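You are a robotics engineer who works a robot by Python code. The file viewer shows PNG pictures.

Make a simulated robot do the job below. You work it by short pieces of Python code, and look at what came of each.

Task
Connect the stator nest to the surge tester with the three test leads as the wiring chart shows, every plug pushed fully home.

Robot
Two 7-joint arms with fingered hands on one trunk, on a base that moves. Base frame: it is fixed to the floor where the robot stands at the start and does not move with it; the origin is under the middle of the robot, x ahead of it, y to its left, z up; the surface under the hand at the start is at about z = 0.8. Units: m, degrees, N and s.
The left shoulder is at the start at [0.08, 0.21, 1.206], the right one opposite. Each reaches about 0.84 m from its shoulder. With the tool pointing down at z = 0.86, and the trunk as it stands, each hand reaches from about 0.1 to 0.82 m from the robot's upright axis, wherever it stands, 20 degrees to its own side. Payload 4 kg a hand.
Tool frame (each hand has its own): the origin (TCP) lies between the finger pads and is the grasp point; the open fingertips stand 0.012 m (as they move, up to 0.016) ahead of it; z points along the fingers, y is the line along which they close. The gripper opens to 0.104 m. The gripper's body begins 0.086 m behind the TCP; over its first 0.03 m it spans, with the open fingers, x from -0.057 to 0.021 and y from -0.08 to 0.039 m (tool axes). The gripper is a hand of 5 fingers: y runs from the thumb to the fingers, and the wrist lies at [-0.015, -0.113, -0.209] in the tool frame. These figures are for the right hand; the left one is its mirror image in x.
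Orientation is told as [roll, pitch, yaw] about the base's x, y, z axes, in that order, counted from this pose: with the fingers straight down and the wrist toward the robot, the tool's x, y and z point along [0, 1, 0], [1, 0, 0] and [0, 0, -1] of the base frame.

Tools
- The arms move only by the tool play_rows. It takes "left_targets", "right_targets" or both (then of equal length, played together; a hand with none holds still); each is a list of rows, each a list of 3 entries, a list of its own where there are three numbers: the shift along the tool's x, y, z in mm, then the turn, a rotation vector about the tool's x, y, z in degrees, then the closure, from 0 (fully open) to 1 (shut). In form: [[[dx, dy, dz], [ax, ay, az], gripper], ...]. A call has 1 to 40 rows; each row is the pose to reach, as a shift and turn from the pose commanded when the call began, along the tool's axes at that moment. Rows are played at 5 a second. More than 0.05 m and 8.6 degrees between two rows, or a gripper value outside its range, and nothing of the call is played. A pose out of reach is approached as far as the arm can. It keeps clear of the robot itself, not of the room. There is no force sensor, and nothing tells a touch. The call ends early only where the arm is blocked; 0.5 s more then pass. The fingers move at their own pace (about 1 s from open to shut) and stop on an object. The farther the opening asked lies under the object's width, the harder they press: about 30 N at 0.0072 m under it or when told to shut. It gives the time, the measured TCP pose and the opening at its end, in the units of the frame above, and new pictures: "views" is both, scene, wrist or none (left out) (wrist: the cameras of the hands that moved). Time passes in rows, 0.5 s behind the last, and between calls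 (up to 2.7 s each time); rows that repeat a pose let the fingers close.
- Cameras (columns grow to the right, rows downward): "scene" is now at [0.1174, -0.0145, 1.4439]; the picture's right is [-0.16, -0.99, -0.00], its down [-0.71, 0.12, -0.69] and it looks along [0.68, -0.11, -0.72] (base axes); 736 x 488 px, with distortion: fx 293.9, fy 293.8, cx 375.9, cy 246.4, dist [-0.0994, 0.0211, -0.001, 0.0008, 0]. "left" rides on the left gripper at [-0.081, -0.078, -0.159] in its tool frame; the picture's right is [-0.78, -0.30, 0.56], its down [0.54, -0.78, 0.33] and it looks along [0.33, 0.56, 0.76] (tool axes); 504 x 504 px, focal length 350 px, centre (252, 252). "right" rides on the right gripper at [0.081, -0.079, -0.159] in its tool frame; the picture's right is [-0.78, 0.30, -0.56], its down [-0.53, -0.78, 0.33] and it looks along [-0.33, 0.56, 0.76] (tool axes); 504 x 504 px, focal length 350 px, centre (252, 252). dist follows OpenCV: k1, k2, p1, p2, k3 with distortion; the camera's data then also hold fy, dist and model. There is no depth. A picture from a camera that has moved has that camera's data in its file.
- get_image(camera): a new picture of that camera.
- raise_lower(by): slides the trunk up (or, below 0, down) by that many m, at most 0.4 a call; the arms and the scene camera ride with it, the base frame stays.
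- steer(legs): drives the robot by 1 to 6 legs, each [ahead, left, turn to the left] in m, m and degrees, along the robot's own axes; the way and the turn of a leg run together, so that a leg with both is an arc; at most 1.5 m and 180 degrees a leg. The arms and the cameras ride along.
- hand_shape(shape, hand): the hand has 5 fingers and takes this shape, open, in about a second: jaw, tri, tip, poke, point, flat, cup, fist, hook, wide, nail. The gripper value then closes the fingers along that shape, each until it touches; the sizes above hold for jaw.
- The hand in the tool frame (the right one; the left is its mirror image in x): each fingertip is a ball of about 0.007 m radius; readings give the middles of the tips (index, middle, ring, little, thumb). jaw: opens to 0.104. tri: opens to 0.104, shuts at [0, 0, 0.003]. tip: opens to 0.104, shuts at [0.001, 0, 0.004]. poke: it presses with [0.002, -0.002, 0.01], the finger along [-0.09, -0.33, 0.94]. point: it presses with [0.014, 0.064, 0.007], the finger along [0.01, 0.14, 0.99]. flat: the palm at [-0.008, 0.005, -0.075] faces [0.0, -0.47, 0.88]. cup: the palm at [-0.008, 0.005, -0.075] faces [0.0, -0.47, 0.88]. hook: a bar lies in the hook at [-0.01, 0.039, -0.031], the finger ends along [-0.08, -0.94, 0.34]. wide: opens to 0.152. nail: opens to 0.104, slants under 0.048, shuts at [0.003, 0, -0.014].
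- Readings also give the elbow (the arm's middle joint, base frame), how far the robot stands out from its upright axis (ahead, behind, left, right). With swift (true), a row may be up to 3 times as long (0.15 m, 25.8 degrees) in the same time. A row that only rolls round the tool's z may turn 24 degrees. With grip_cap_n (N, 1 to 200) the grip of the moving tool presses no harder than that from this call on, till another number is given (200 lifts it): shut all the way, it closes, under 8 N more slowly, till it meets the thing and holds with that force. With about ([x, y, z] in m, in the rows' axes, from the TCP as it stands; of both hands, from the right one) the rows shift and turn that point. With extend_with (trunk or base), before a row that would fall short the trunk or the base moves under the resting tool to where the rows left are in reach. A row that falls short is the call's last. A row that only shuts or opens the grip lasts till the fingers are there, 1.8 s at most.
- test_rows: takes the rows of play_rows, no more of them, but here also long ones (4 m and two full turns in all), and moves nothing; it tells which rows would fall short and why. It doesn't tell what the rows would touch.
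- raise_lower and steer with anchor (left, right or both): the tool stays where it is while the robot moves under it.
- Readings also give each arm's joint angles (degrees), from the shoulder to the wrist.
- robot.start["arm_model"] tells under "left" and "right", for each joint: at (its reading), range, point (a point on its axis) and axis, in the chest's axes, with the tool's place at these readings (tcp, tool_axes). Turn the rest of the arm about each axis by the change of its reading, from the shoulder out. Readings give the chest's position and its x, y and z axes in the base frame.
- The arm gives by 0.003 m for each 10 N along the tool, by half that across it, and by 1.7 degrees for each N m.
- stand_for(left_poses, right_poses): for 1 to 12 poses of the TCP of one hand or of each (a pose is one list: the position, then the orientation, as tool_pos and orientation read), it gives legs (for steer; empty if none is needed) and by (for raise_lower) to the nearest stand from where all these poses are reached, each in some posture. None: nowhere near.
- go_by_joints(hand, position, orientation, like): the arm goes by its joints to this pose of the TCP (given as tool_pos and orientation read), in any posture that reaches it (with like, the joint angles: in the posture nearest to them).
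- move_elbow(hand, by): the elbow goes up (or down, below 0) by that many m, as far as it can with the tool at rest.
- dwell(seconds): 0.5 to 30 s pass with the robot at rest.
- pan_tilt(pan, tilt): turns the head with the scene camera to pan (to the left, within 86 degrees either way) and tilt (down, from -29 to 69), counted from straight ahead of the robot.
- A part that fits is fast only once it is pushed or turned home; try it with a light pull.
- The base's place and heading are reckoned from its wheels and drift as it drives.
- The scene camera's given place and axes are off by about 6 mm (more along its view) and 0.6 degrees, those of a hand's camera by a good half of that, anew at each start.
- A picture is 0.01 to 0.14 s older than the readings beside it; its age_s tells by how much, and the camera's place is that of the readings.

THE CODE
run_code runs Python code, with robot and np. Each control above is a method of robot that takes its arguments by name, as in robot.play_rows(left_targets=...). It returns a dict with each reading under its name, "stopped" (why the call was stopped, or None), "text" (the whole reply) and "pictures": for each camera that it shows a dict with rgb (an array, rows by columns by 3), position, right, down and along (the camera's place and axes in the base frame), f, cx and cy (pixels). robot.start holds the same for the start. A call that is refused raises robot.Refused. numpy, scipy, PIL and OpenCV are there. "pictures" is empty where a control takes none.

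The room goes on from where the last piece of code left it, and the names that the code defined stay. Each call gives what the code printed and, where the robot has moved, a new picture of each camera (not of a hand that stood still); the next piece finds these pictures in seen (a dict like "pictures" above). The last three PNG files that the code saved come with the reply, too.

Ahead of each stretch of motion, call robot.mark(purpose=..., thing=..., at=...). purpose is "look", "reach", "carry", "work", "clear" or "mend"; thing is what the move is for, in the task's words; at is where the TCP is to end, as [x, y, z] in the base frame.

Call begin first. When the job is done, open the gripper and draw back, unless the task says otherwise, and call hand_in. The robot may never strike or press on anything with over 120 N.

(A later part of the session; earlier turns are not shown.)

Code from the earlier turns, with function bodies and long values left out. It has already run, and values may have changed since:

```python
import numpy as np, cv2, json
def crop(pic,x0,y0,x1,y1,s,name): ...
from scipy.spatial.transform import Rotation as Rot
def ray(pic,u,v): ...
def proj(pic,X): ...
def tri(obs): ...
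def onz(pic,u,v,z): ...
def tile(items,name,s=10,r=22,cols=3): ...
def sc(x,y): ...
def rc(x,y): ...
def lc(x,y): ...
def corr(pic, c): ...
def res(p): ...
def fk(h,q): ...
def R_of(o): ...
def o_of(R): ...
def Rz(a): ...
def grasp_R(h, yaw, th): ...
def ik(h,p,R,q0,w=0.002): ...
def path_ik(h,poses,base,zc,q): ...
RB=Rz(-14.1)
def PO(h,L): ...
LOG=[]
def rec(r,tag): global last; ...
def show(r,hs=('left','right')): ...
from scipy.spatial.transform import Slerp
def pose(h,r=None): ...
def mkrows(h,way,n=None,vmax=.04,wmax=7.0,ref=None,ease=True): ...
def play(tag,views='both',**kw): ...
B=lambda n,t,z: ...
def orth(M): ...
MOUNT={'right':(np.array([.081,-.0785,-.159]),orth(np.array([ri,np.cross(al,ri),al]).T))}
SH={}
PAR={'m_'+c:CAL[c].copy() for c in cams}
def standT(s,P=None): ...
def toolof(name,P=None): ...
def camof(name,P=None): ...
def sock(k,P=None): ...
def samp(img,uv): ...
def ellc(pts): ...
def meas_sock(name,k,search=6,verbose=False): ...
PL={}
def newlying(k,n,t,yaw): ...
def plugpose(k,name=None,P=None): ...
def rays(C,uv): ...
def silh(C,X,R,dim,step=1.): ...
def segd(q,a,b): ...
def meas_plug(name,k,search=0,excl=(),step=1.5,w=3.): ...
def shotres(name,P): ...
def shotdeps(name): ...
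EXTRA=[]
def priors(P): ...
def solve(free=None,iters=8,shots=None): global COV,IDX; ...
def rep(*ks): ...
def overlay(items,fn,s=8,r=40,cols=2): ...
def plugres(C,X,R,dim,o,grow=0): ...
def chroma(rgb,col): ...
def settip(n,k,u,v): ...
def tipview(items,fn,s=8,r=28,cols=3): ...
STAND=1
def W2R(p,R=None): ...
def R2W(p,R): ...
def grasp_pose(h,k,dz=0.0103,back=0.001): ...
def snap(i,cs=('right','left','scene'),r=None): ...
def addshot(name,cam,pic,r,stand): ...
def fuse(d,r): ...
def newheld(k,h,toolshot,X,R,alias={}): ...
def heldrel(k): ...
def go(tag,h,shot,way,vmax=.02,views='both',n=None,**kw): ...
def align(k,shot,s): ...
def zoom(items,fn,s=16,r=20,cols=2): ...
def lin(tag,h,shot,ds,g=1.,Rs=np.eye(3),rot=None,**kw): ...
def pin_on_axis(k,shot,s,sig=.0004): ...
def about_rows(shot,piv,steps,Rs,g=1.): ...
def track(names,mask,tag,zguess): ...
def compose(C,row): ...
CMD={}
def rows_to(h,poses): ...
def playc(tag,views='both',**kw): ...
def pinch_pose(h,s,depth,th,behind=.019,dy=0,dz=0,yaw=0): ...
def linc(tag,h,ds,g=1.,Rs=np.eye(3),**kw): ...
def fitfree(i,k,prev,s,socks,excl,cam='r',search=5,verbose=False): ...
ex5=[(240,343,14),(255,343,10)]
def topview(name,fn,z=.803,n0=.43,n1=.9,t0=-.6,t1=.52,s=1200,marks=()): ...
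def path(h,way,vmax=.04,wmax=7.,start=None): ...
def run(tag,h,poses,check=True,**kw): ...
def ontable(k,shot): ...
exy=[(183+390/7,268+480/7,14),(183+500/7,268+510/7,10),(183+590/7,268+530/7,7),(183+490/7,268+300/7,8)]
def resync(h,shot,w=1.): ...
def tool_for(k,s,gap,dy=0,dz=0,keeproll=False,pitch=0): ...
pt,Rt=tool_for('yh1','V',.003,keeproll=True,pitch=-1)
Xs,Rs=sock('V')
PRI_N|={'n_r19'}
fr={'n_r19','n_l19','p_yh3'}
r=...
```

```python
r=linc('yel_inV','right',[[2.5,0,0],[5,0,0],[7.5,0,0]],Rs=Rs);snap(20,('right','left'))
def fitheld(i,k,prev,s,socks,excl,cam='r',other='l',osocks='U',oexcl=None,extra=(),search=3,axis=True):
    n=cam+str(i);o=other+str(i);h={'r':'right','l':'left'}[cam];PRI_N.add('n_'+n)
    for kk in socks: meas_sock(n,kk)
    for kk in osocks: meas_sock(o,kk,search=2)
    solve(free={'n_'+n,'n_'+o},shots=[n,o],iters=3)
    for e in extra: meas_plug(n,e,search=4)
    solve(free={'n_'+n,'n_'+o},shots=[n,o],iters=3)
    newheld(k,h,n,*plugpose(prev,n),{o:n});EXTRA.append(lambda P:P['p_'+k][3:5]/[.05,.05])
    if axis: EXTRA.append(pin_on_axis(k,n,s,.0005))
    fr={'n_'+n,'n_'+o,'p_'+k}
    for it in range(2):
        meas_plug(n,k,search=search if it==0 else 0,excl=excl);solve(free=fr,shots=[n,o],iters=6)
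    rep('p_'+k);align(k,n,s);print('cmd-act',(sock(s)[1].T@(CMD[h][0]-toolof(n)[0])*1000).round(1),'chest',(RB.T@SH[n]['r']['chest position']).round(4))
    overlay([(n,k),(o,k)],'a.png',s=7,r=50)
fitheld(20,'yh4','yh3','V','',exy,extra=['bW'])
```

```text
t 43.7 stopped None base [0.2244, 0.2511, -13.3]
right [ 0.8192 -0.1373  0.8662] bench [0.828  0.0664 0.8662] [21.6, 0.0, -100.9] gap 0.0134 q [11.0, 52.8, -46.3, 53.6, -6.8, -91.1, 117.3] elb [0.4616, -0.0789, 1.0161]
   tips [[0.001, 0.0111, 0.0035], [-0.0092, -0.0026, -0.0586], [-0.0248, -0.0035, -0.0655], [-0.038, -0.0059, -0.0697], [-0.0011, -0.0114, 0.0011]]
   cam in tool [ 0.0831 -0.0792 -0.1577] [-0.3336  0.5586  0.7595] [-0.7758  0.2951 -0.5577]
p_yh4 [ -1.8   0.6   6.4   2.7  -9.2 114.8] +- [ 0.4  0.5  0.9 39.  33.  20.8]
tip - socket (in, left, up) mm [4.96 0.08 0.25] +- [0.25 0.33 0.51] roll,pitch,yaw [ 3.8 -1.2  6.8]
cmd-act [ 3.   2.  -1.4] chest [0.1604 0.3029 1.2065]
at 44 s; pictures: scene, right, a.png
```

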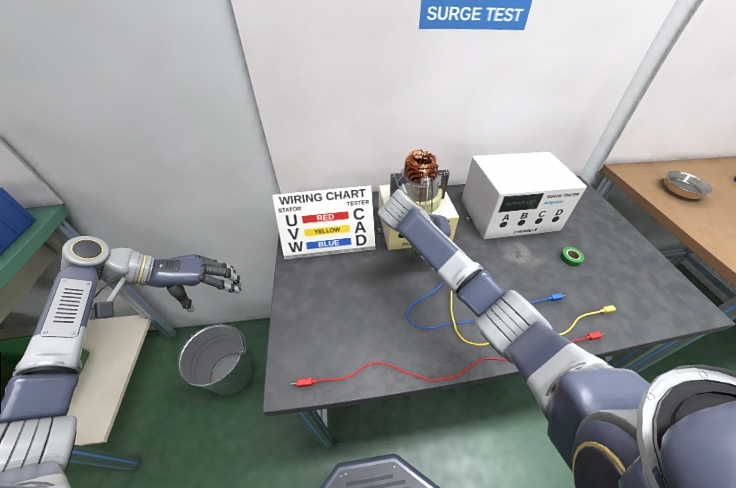

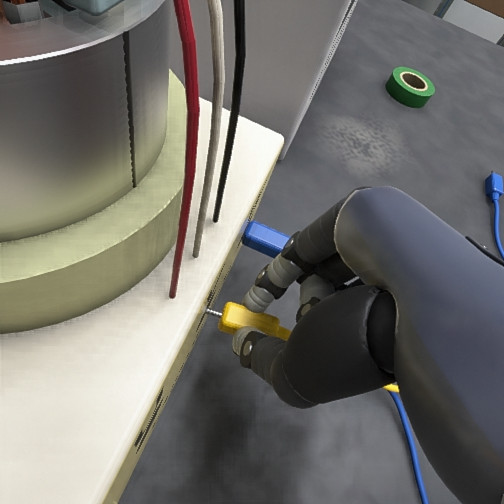

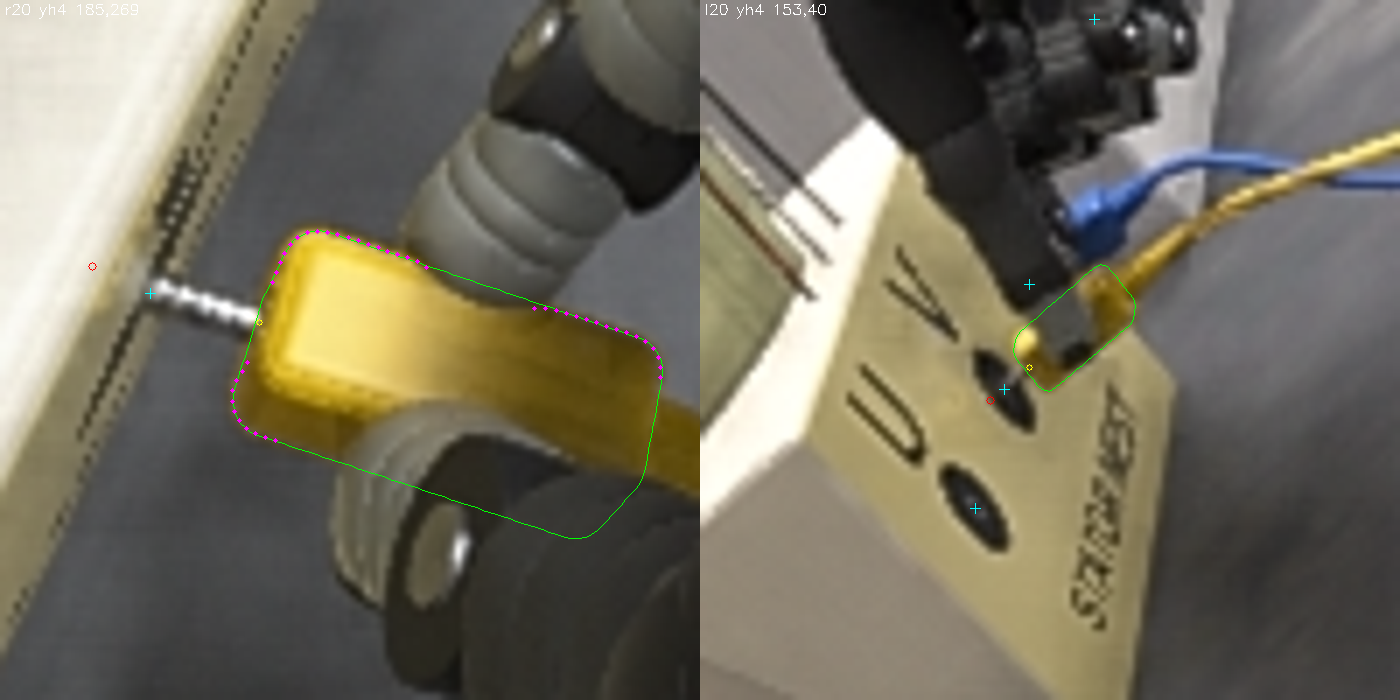

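```python
def regrip(h,shot,s,depth,th0,tp=70,tag='',g=.79):
    A_=toolof(shot);C=CMD[h];Xs,Rs=sock(s);sg=1 if h=='right' else -1
    p1=A_[0]+Rs@[-.002,sg*.001,-.0005];poses=[(p1,C[1],1.),(p1+Rs@[-.001,0,0],C[1],g)]
    pe,Re=pinch_pose(h,s,depth,tp);n=int(np.ceil((tp-th0)/7.5));sl=Slerp([0,1],Rot.from_matrix([C[1],Re]))
    q0=poses[-1][0]+C[1]@[0,0,.0035];q1=pe+Re@[0,0,.0035]
    for u in np.arange(1,n+1)/n:
        R=sl(u).as_matrix();poses.append((q0+(q1-q0)*min(1,u*1.5)-R@[0,0,.0035],R,g))
    return poses
poses=regrip('right','r20','V',.005,22)
robot.mark(purpose='work',thing='yellow test lead, grip the plug from behind to press it home in V',at=W2R(poses[-1][0]).tolist())
r=run('yel_regrip','right',poses);snap(21,('right','left'))
Xs,Rs=sock('V')
fitfree(21,'yf0',np.r_[Xs-Rs[:,0]*.0243,0,0,0],'V','UABCD',[(238,345,10)],search=4,verbose=True)
p,R=toolof('r21');print('pinch pt',Rs.T@(p+R@[0,0,.0035]-Xs)*1000)
overlay([('r21','yf0'),('l21','yf0')],'a.png',s=7,r=50)
```

```text
t 46.4 stopped None base [0.2245, 0.2511, -13.3]
right [ 0.8135 -0.1302  0.8629] bench [0.8207 0.0719 0.8629] [69.8, 0.1, -103.6] gap 0.0207 q [23.1, 28.9, -58.8, 67.0, -50.7, -67.3, 168.0] elb [0.3543, -0.066, 0.9388]
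   tips [[-0.0004, 0.0177, 0.0039], [-0.0084, -0.0041, -0.0468], [-0.0255, -0.006, -0.0548], [-0.0367, -0.0071, -0.0618], [0.0002, -0.0194, 0.0025]]
   cam in tool [ 0.0819 -0.0767 -0.1581] [-0.3343  0.5561  0.761 ] [-0.7751  0.2971 -0.5577]
r21 U [169.54 430.56] off [-0.83  0.15] grow 0.07 rms 0.09 48
r21 A [303.51  99.41] off [-0.22 -0.49] grow -0.14 rms 0.07 48
r21 B [315.34  70.04] off [-0.23 -0.51] grow -0.15 rms 0.07 48
r21 C [325.37  45.51] off [-0.14 -0.42] grow -0.14 rms 0.08 48
r21 D [333.8   24.66] off [-0.16 -0.32] grow -0.11 rms 0.07 48
tip - socket (in, left, up) mm [3.04 0.18 0.16] +- [0.41 0.17 0.19] roll,pitch,yaw [ 0.3 -2.4  1. ]
cmd-act [ 0.9 -0.4 -1.7] chest [0.1616 0.3015 1.2056]
pinch pt [-28.56017679   0.42431468   1.63960156]
at 46 s; pictures: scene, right, a.png
```

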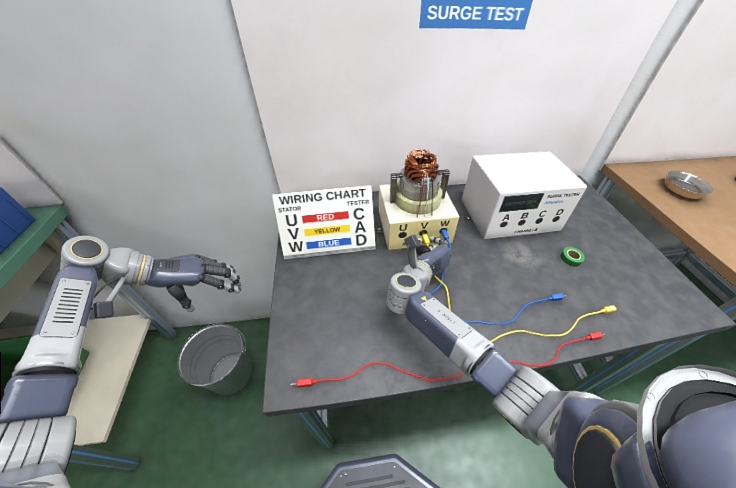

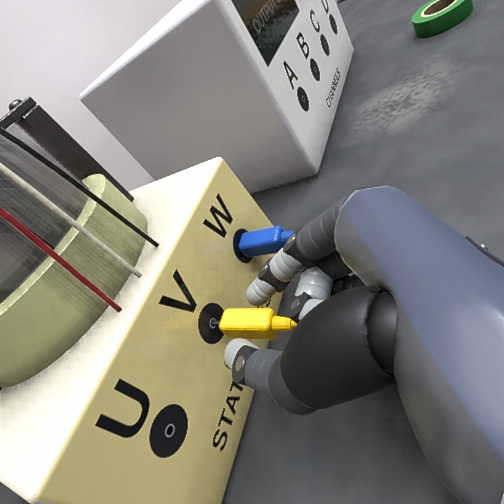

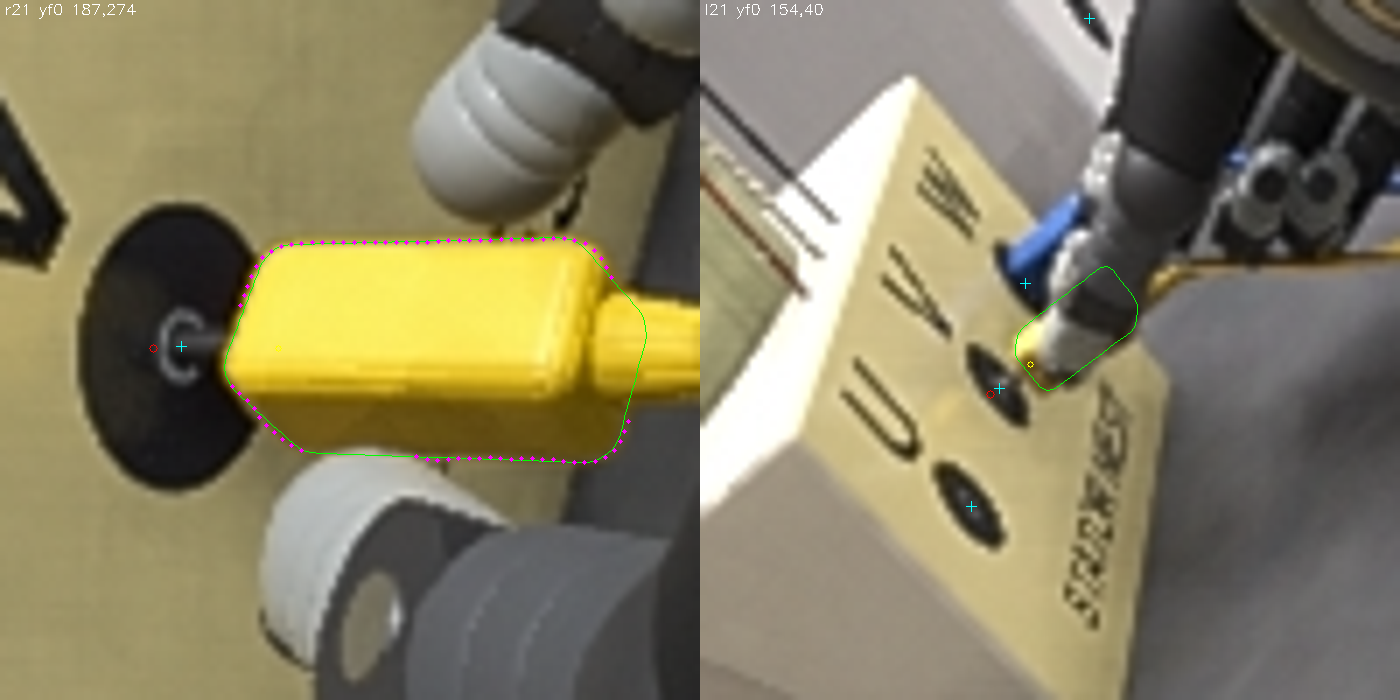

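```python
resync('right','r21')
robot.mark(purpose='work',thing='yellow test lead, press plug home in stator nest socket V',at=W2R(CMD['right'][0]+Rs@[.011,-.0015,-.0017]).tolist())
ds=[[-1,-.4,-2.2],[-1,-.4,-2.2],[-1,-1,-2.0],[-1,-1.5,-1.7]]+[[d,-1.5,-1.7] for d in(2,5.5,9,12.5,16,19,21)]
r=linc('yel_press','right',ds,g=[.79]+[1]*10,Rs=Rs);snap(22,('right','left'))
v=PAR['p_yf0'].copy();v[:3]=Xs-Rs[:,0]*.0162;v[3:]=0
fitfree(22,'yf1',v,'V','UABCD',ex5,search=4)
overlay([('r22','yf1'),('l22','yf1')],'a.png',s=7,r=50)
```

```text
cmd-act [ 0.88 -0.41 -1.65] [-0.07 -0.26 -0.24]
t 49.8 stopped None base [0.2243, 0.2511, -13.3]
right [ 0.8197 -0.1357  0.8629] bench [0.8281 0.0681 0.8629] [69.5, 0.2, -104.1] gap 0.0088 q [20.7, 31.2, -57.4, 63.2, -49.1, -67.0, 168.9] elb [0.3687, -0.0655, 0.9421]
   tips [[0.0011, 0.0107, 0.0033], [-0.008, -0.0019, -0.0591], [-0.0252, -0.0045, -0.0645], [-0.0368, -0.006, -0.0709], [-0.0045, -0.0103, 0.0005]]
   cam in tool [ 0.0803 -0.0797 -0.1577] [-0.3356  0.5555  0.7608] [-0.7751  0.2962 -0.5581]
tip - socket (in, left, up) mm [4.53 0.21 0.07] +- [0.43 0.2  0.21] roll,pitch,yaw [-1.5 -1.1  2.1]
cmd-act [14.4 -0.3 -1.2] chest [0.1556 0.3033 1.2051]
at 50 s; pictures: scene, right, left, a.png
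```

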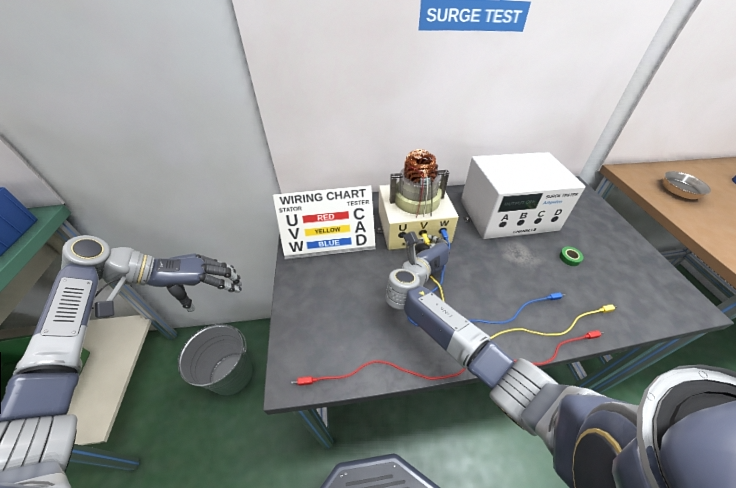

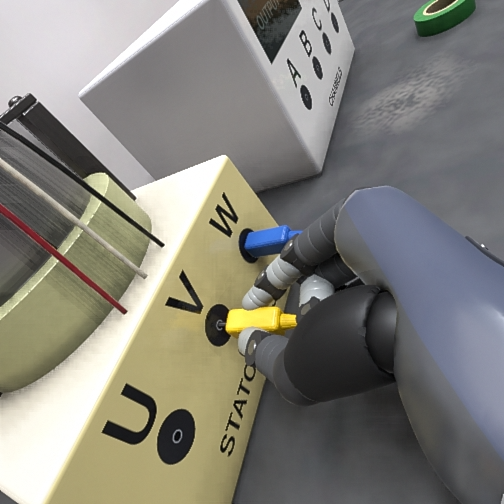

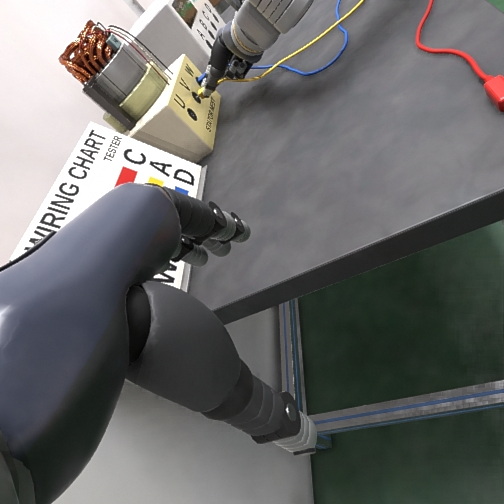

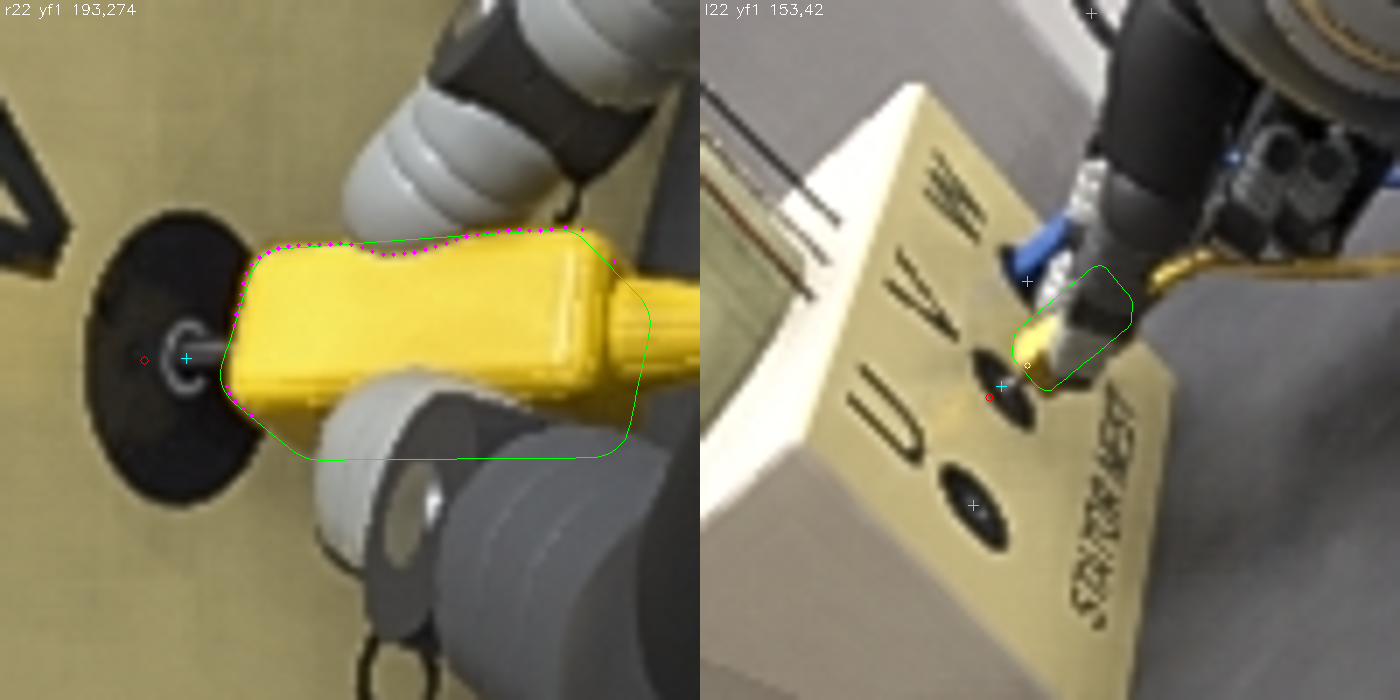

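```python
def fitfree2(n,k,init,s,excl,o=None,oexcl=(),search=2,sig=.0004):
    PL[k]=('free',);PAR['p_'+k]=np.array(init,float)
    for kk in list(SH[n]['plugs']):
        if kk[0]==k[0] and kk not in('bW','yV','rU') and PL[kk][0]=='free': del SH[n]['plugs'][kk]
    ex_=[pin_on_axis(k,n,s,sig),lambda P:P['p_'+k][3:]/[.1,.2,.2]];keep=EXTRA[:];EXTRA[:]=ex_
    for it in range(3):
        meas_plug(n,k,search=search if it==0 else 0,excl=excl)
        if o: meas_plug(o,k,excl=oexcl)
        solve(free={'p_'+k},iters=6,shots=[n]+([o] if o else []))
    EXTRA[:]=keep+ex_;rep('p_'+k);return align(k,n,s)
for n in('r21','r22'): meas_sock(n,'V',search=1,verbose=True)
for n in('l21','l22'): meas_sock(n,'U',search=2)
solve(free={'n_r21','n_r22','n_l21','n_l22'},shots=['r21','r22','l21','l22'])
fitfree2('r21','yg0',PAR['p_yf0'],'V',[(238,345,10)])
fitfree2('r22','yg1',PAR['p_yf1'],'V',ex5+[(250,309,9),(268,343,8)])
overlay([('r21','yg0'),('r22','yg1'),('l21','yg0'),('l22','yg1')],'a.png',s=7,r=45)
zoom([('r21','yg0','V'),('r22','yg1','V')],'b.png',s=22,r=16)
zoom([('l21','yg0','V'),('l22','yg1','V')],'c.png',s=10,r=35)
```

```text
r21 V [212.99 323.44] off [ 0.15 -0.06] grow 0.02 rms 0.07 43
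r22 V [219.66 324.99] off [ 0.13 -0.11] grow 0.02 rms 0.07 43
p_yg0 [ 827.3   63.2  856.7   42.1 -125.3   59.2] +- [ 0.7  0.4  0.7 32.  28.7 17. ]
tip - socket (in, left, up) mm [4.51 0.38 0.71] +- [0.54 0.25 0.35] roll,pitch,yaw [ 2.2 -7.2  3.5]
p_yg1 [ 829.2   61.4  856.2 -161.3 -159.1  115.5] +- [ 0.9  0.6  1.1 55.3 48.7 28.6]
tip - socket (in, left, up) mm [6.08 0.68 0.95] +- [0.63 0.41 0.47] roll,pitch,yaw [-9.8 -8.5  7.6]
at 50 s; pictures: a.png, b.png, c.png
```

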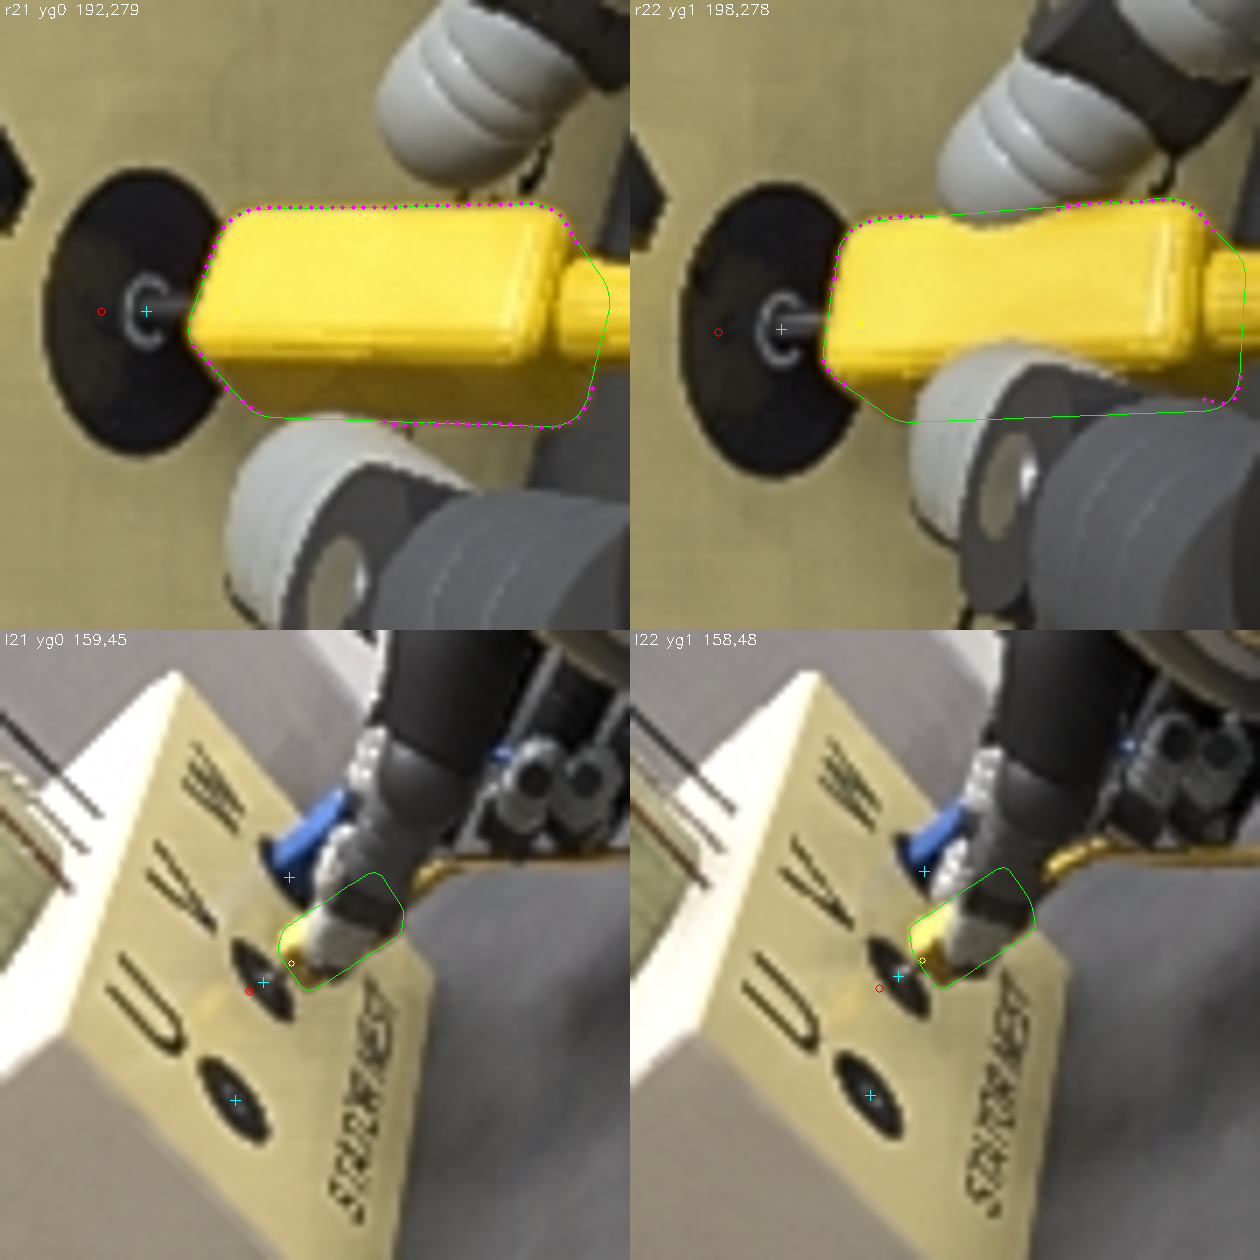

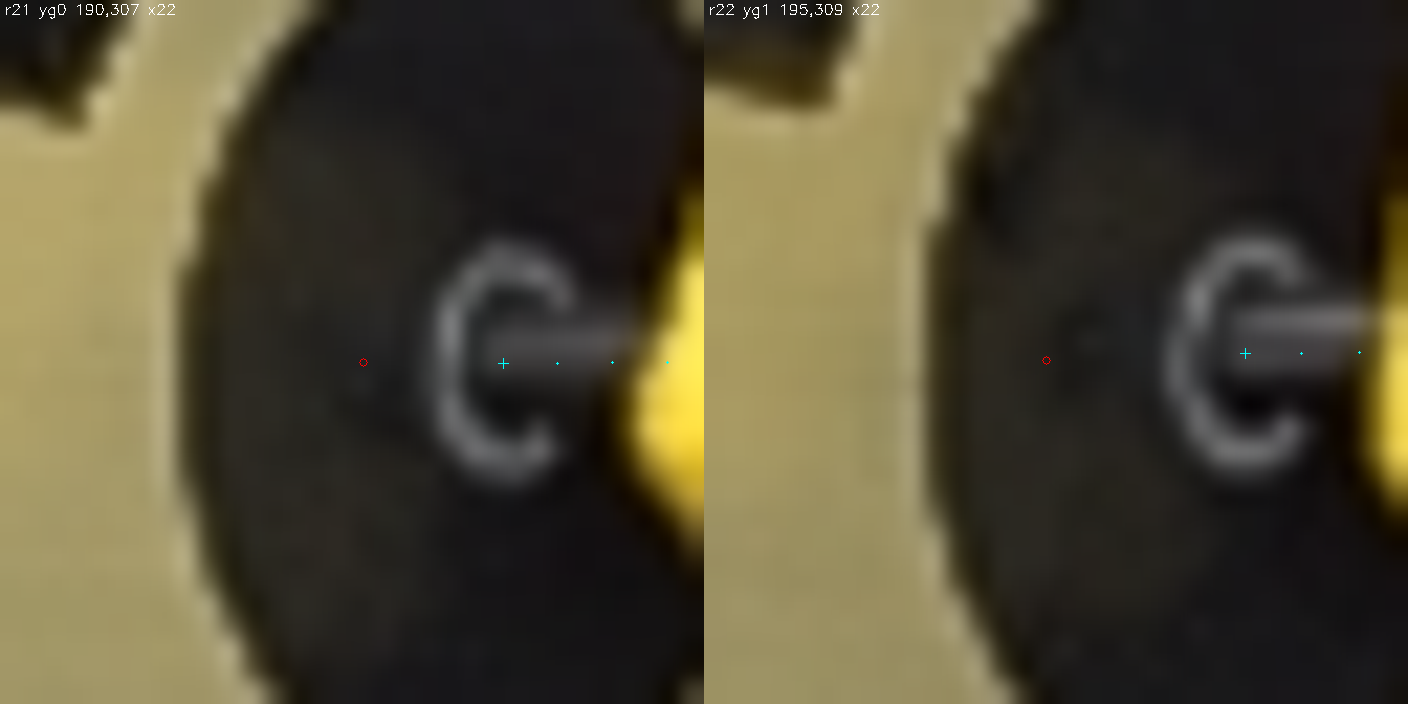

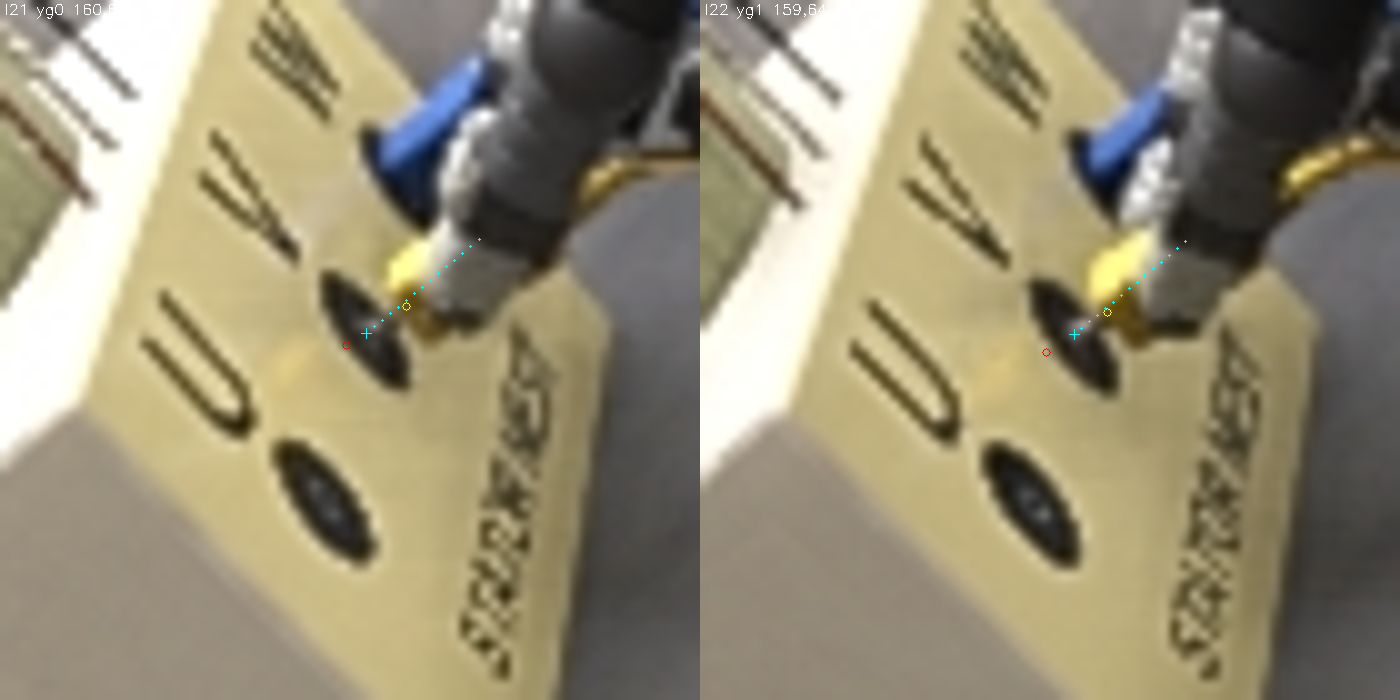

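```python
robot.mark(purpose='mend',thing='yellow test lead, straighten the cocked plug in V',at=W2R(toolof('r22')[0]+Rs@[-.001,.001,.002]).tolist())
r=linc('yel_straighten','right',[[-7,0,0],[-13.5,.3,.8],[-15,1,2.2],[-15.5,1.2,3.0]],Rs=Rs);snap(23,('right','left'))
def fitin(i,k,prev,s,socks,excl,cam='r',other='l',osocks='U',search=3,fn='a.png'):
    n=cam+str(i);o=other+str(i);h={'r':'right','l':'left'}[cam];PRI_N.add('n_'+n)
    for kk in socks: meas_sock(n,kk)
    for kk in osocks: meas_sock(o,kk,search=2)
    solve(free={'n_'+n,'n_'+o},shots=[n,o],iters=3)
    meas_sock(n,s,search=1);SH[n]['socks'][s]=(*SH[n]['socks'][s][:2],.25)
    solve(free={'n_'+n,'n_'+o},shots=[n,o],iters=3)
    e=fitfree2(n,k,PAR['p_'+prev] if isinstance(prev,str) else prev,s,excl,search=search,sig=.0003)
    Xs,Rs=sock(s);p,R=toolof(n);tp=np.array(SH[n]['r'][h+'_fingertips'])
    print('plug centre',(Rs.T@(plugpose(k)[0]-Xs)*1000).round(1),'pinch pt',(Rs.T@(p+R@[0,0,.0035]-Xs)*1000).round(1),'index',(Rs.T@(p+R@tp[0]-Xs)*1000).round(1),'thumb',(Rs.T@(p+R@tp[4]-Xs)*1000).round(1))
    print('cmd-act',(Rs.T@(CMD[h][0]-p)*1000).round(1),'chest',(standT(STAND)[0]@SH[n]['r']['chest position']).round(4))
    overlay([(n,k),(o,k)],fn,s=7,r=50);return e
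def onaxis(s,depth):
    Xs,Rs=sock(s);return np.r_[Xs-Rs[:,0]*(PAR['dim'][4]-depth+PAR['dim'][0]/2),Rot.from_matrix(Rs).as_rotvec()]
ex6=[(240,343,14),(255,343,10),(268,343,8),(250,309,9)]
fitin(23,'yg2',onaxis('V',.005),'V','UABCD',ex6)
zoom([('l23','yg2','V')],'c.png',s=10,r=35,cols=1)
```

```text
t 50.8 stopped None base [0.2249, 0.2509, -13.2]
right [ 0.8187 -0.1328  0.8627] bench [0.8264 0.0706 0.8627] [69.5, 0.2, -103.8] gap 0.0083 q [21.9, 29.7, -57.5, 65.6, -50.2, -67.1, 168.0] elb [0.3599, -0.0651, 0.9383]
   tips [[0.0012, 0.011, 0.0045], [-0.008, -0.0019, -0.0591], [-0.0252, -0.0045, -0.0645], [-0.0368, -0.006, -0.0709], [-0.0032, -0.01, 0.0013]]
   cam in tool [ 0.0815 -0.0774 -0.1578] [-0.3346  0.5557  0.7611] [-0.776   0.2959 -0.557 ]
p_yg2 [ 829.2   61.8  856.5  -74.5 -140.   112.5] +- [ 0.8  0.5  0.9 62.9 41.7 25.2]
tip - socket (in, left, up) mm [6.23 0.74 0.84] +- [0.57 0.32 0.39] roll,pitch,yaw [-4.7 -7.8  7. ]
plug centre [-22.6  -2.8  -3.1] pinch pt [-23.5  -0.5   1.4] index [-22.2 -11.5   2.1] thumb [-26.7   9.5  -0.8]
cmd-act [0.5 0.6 1.6] chest [0.1645 0.3006 1.2047]
at 51 s; pictures: scene, left, a.png, c.png
```

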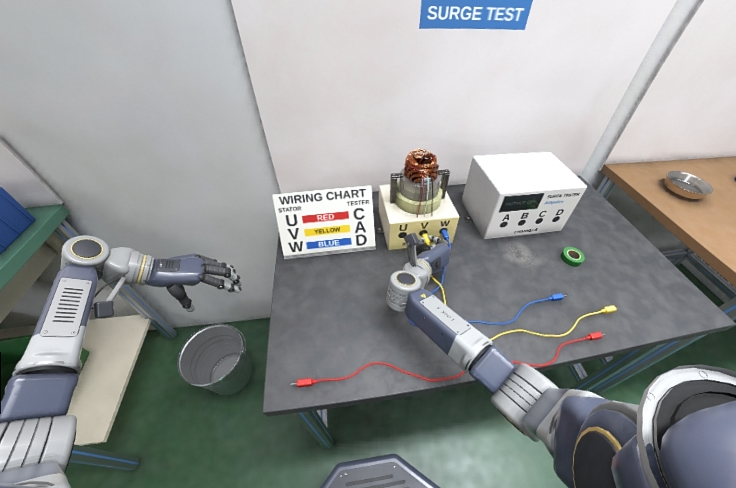

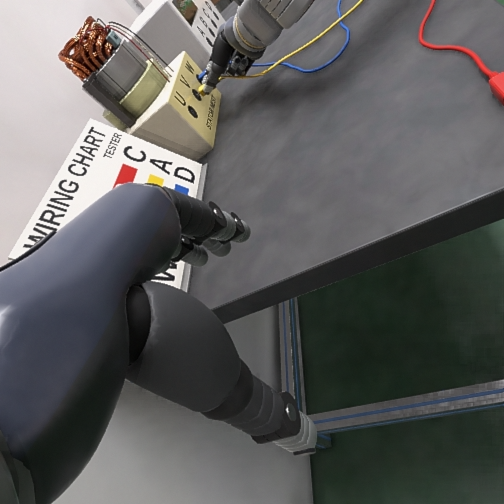

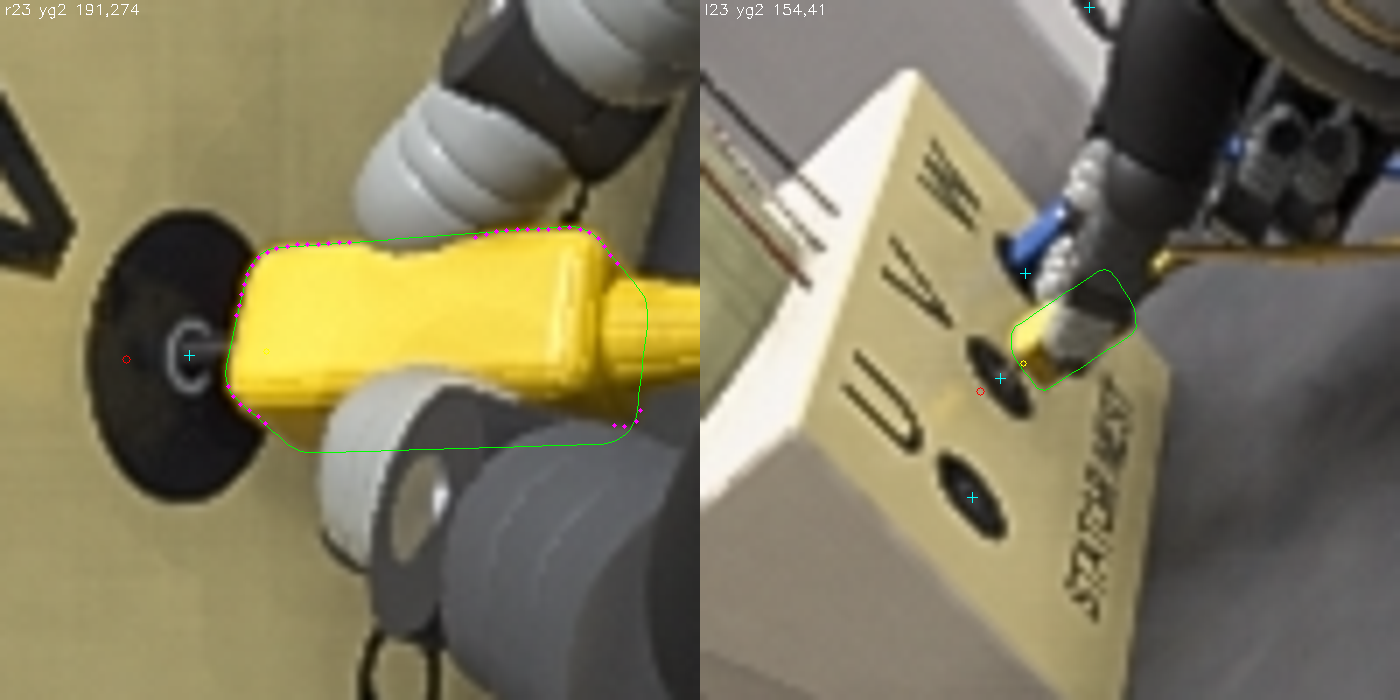

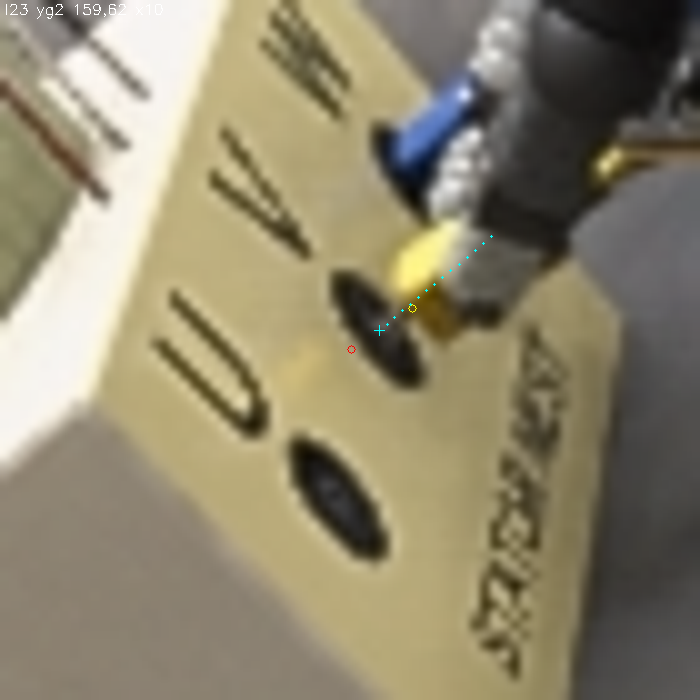

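```python
def resnap(i,cs=('right','left')):
    for c in cs:
        pic=robot.get_image(camera=c)['pictures'][c];d=addshot(c[0]+str(i),c,pic,last,STAND)
        if c!='scene':
            mp,mR=MOUNT[c];R=orth(np.array([pic['right'],pic['down'],pic['along']]).T)@mR.T
            if np.linalg.norm(pic['position']-(last['pictures'].get(c,pic))['position'])>1e-4: d['p']=pic['position']-R@mp;d['R']=R;d['w']=.4
            print(c,pic['position'],last['pictures'].get(c,{}).get('position'))
resnap(24)
fitin(24,'yg3','yg2','V','UABCD',ex6)
print({n:np.round(SH[n]['socks']['U'][:2],2).tolist() for n in('l17','l18','l19','l20','l21','l22','l23','l24')})
zoom([('l22','yg1','V'),('l24','yg3','V')],'c.png',s=10,r=35)
```

```text
right [ 0.7213 -0.0296  0.9946] [ 0.7213 -0.0296  0.9946]
left [0.7266 0.5344 1.0347] None
p_yg3 [ 829.2   61.8  856.6  -74.  -137.8  110.7] +- [ 0.8  0.5  0.9 63.1 41.5 25.1]
tip - socket (in, left, up) mm [6.21 0.71 0.83] +- [0.58 0.31 0.39] roll,pitch,yaw [-4.7 -7.6  6.9]
plug centre [-22.7  -2.8  -3.1] pinch pt [-23.5  -0.5   1.4] index [-22.2 -11.5   2.1] thumb [-26.7   9.5  -0.8]
cmd-act [0.5 0.6 1.6] chest [0.1645 0.3006 1.2047]
{'l17': [192.49, 112.25], 'l18': [192.47, 112.08], 'l19': [192.4, 112.24], 'l20': [192.34, 112.52], 'l21': [192.51, 112.18], 'l22': [192.29, 114.44], 'l23': [192.84, 111.95], 'l24': [192.84, 111.96]}
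at 51 s; pictures: a.png, c.png
```

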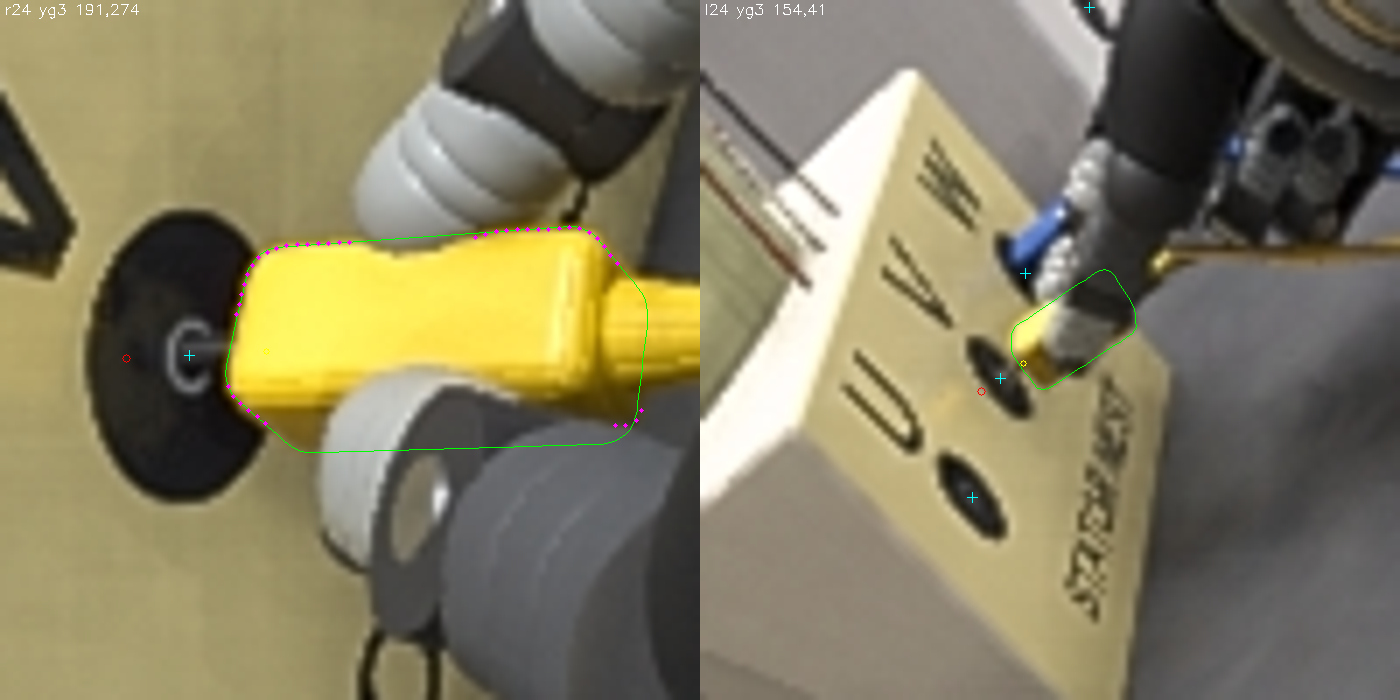

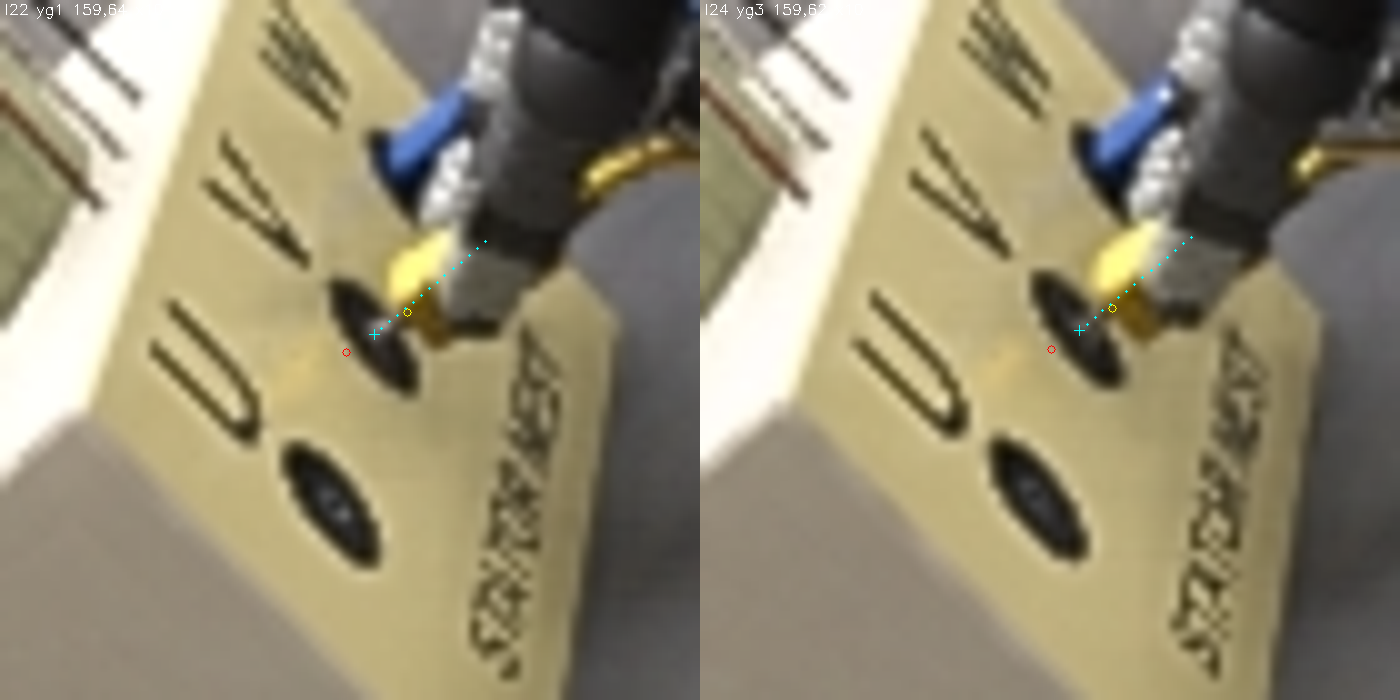

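```python
def nudge(h,steps,s,g=1.):
    """steps: (in,left,up mm, yaw, pitch deg): shift of the pinch point and turn about it, from the commanded pose"""
    Xs,Rs=sock(s);p0,Rr=CMD[h];q=p0+Rr@[0,0,.0035];out=[];gs=g if np.ndim(g) else [g]*len(steps)
    for (a,b,c,yw,pt),gg in zip(steps,gs):
        R=Rs@Rot.from_euler('zy',[yw,pt],degrees=True).as_matrix()@Rs.T@Rr
        out.append((q+Rs@[a,b,c]/1000-R@[0,0,.0035],R,gg))
    return out
r=run('yel_straighten2','right',nudge('right',[(-.5,1.2,1.3,-2.5,1.5),(-1,2.5,2.6,-5,3)],'V'));snap(25,('right','left'))
fitin(25,'yg4',onaxis('V',.0055),'V','UABCD',ex6)
zoom([('l24','yg3','V'),('l25','yg4','V')],'c.png',s=10,r=35)
```

```text
t 51.8 stopped None base [0.2245, 0.2511, -13.3]
right [ 0.8189 -0.1306  0.8662] bench [0.826  0.0728 0.8662] [66.5, -0.1, -108.7] gap 0.0079 q [16.2, 32.8, -54.6, 63.4, -46.2, -74.7, 166.3] elb [0.3799, -0.0569, 0.9452]
   tips [[0.0012, 0.011, 0.0045], [-0.008, -0.0019, -0.0591], [-0.0252, -0.0045, -0.0645], [-0.0368, -0.006, -0.0709], [-0.004, -0.0102, 0.0011]]
   cam in tool [ 0.0808 -0.0775 -0.158 ] [-0.3334  0.5563  0.7612] [-0.7774  0.2945 -0.5558]
p_yg4 [ 829.4   62.4  858.3 -229.1  -72.4   78.4] +- [ 0.8  0.7  1.1 42.6 52.4 27.9]
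tip - socket (in, left, up) mm [6.68 0.4  0.47] +- [0.67 0.38 0.44] roll,pitch,yaw [-13.3  -3.6   5.2]
plug centre [-22.5  -2.2  -1.4] pinch pt [-23.5   1.3   4.6] index [-23.1  -9.8   5.3] thumb [-26.4  11.8   1.8]
cmd-act [-0.6  1.3  1. ] chest [0.1636 0.3009 1.2056]
at 52 s; pictures: scene, right, a.png, c.png
```

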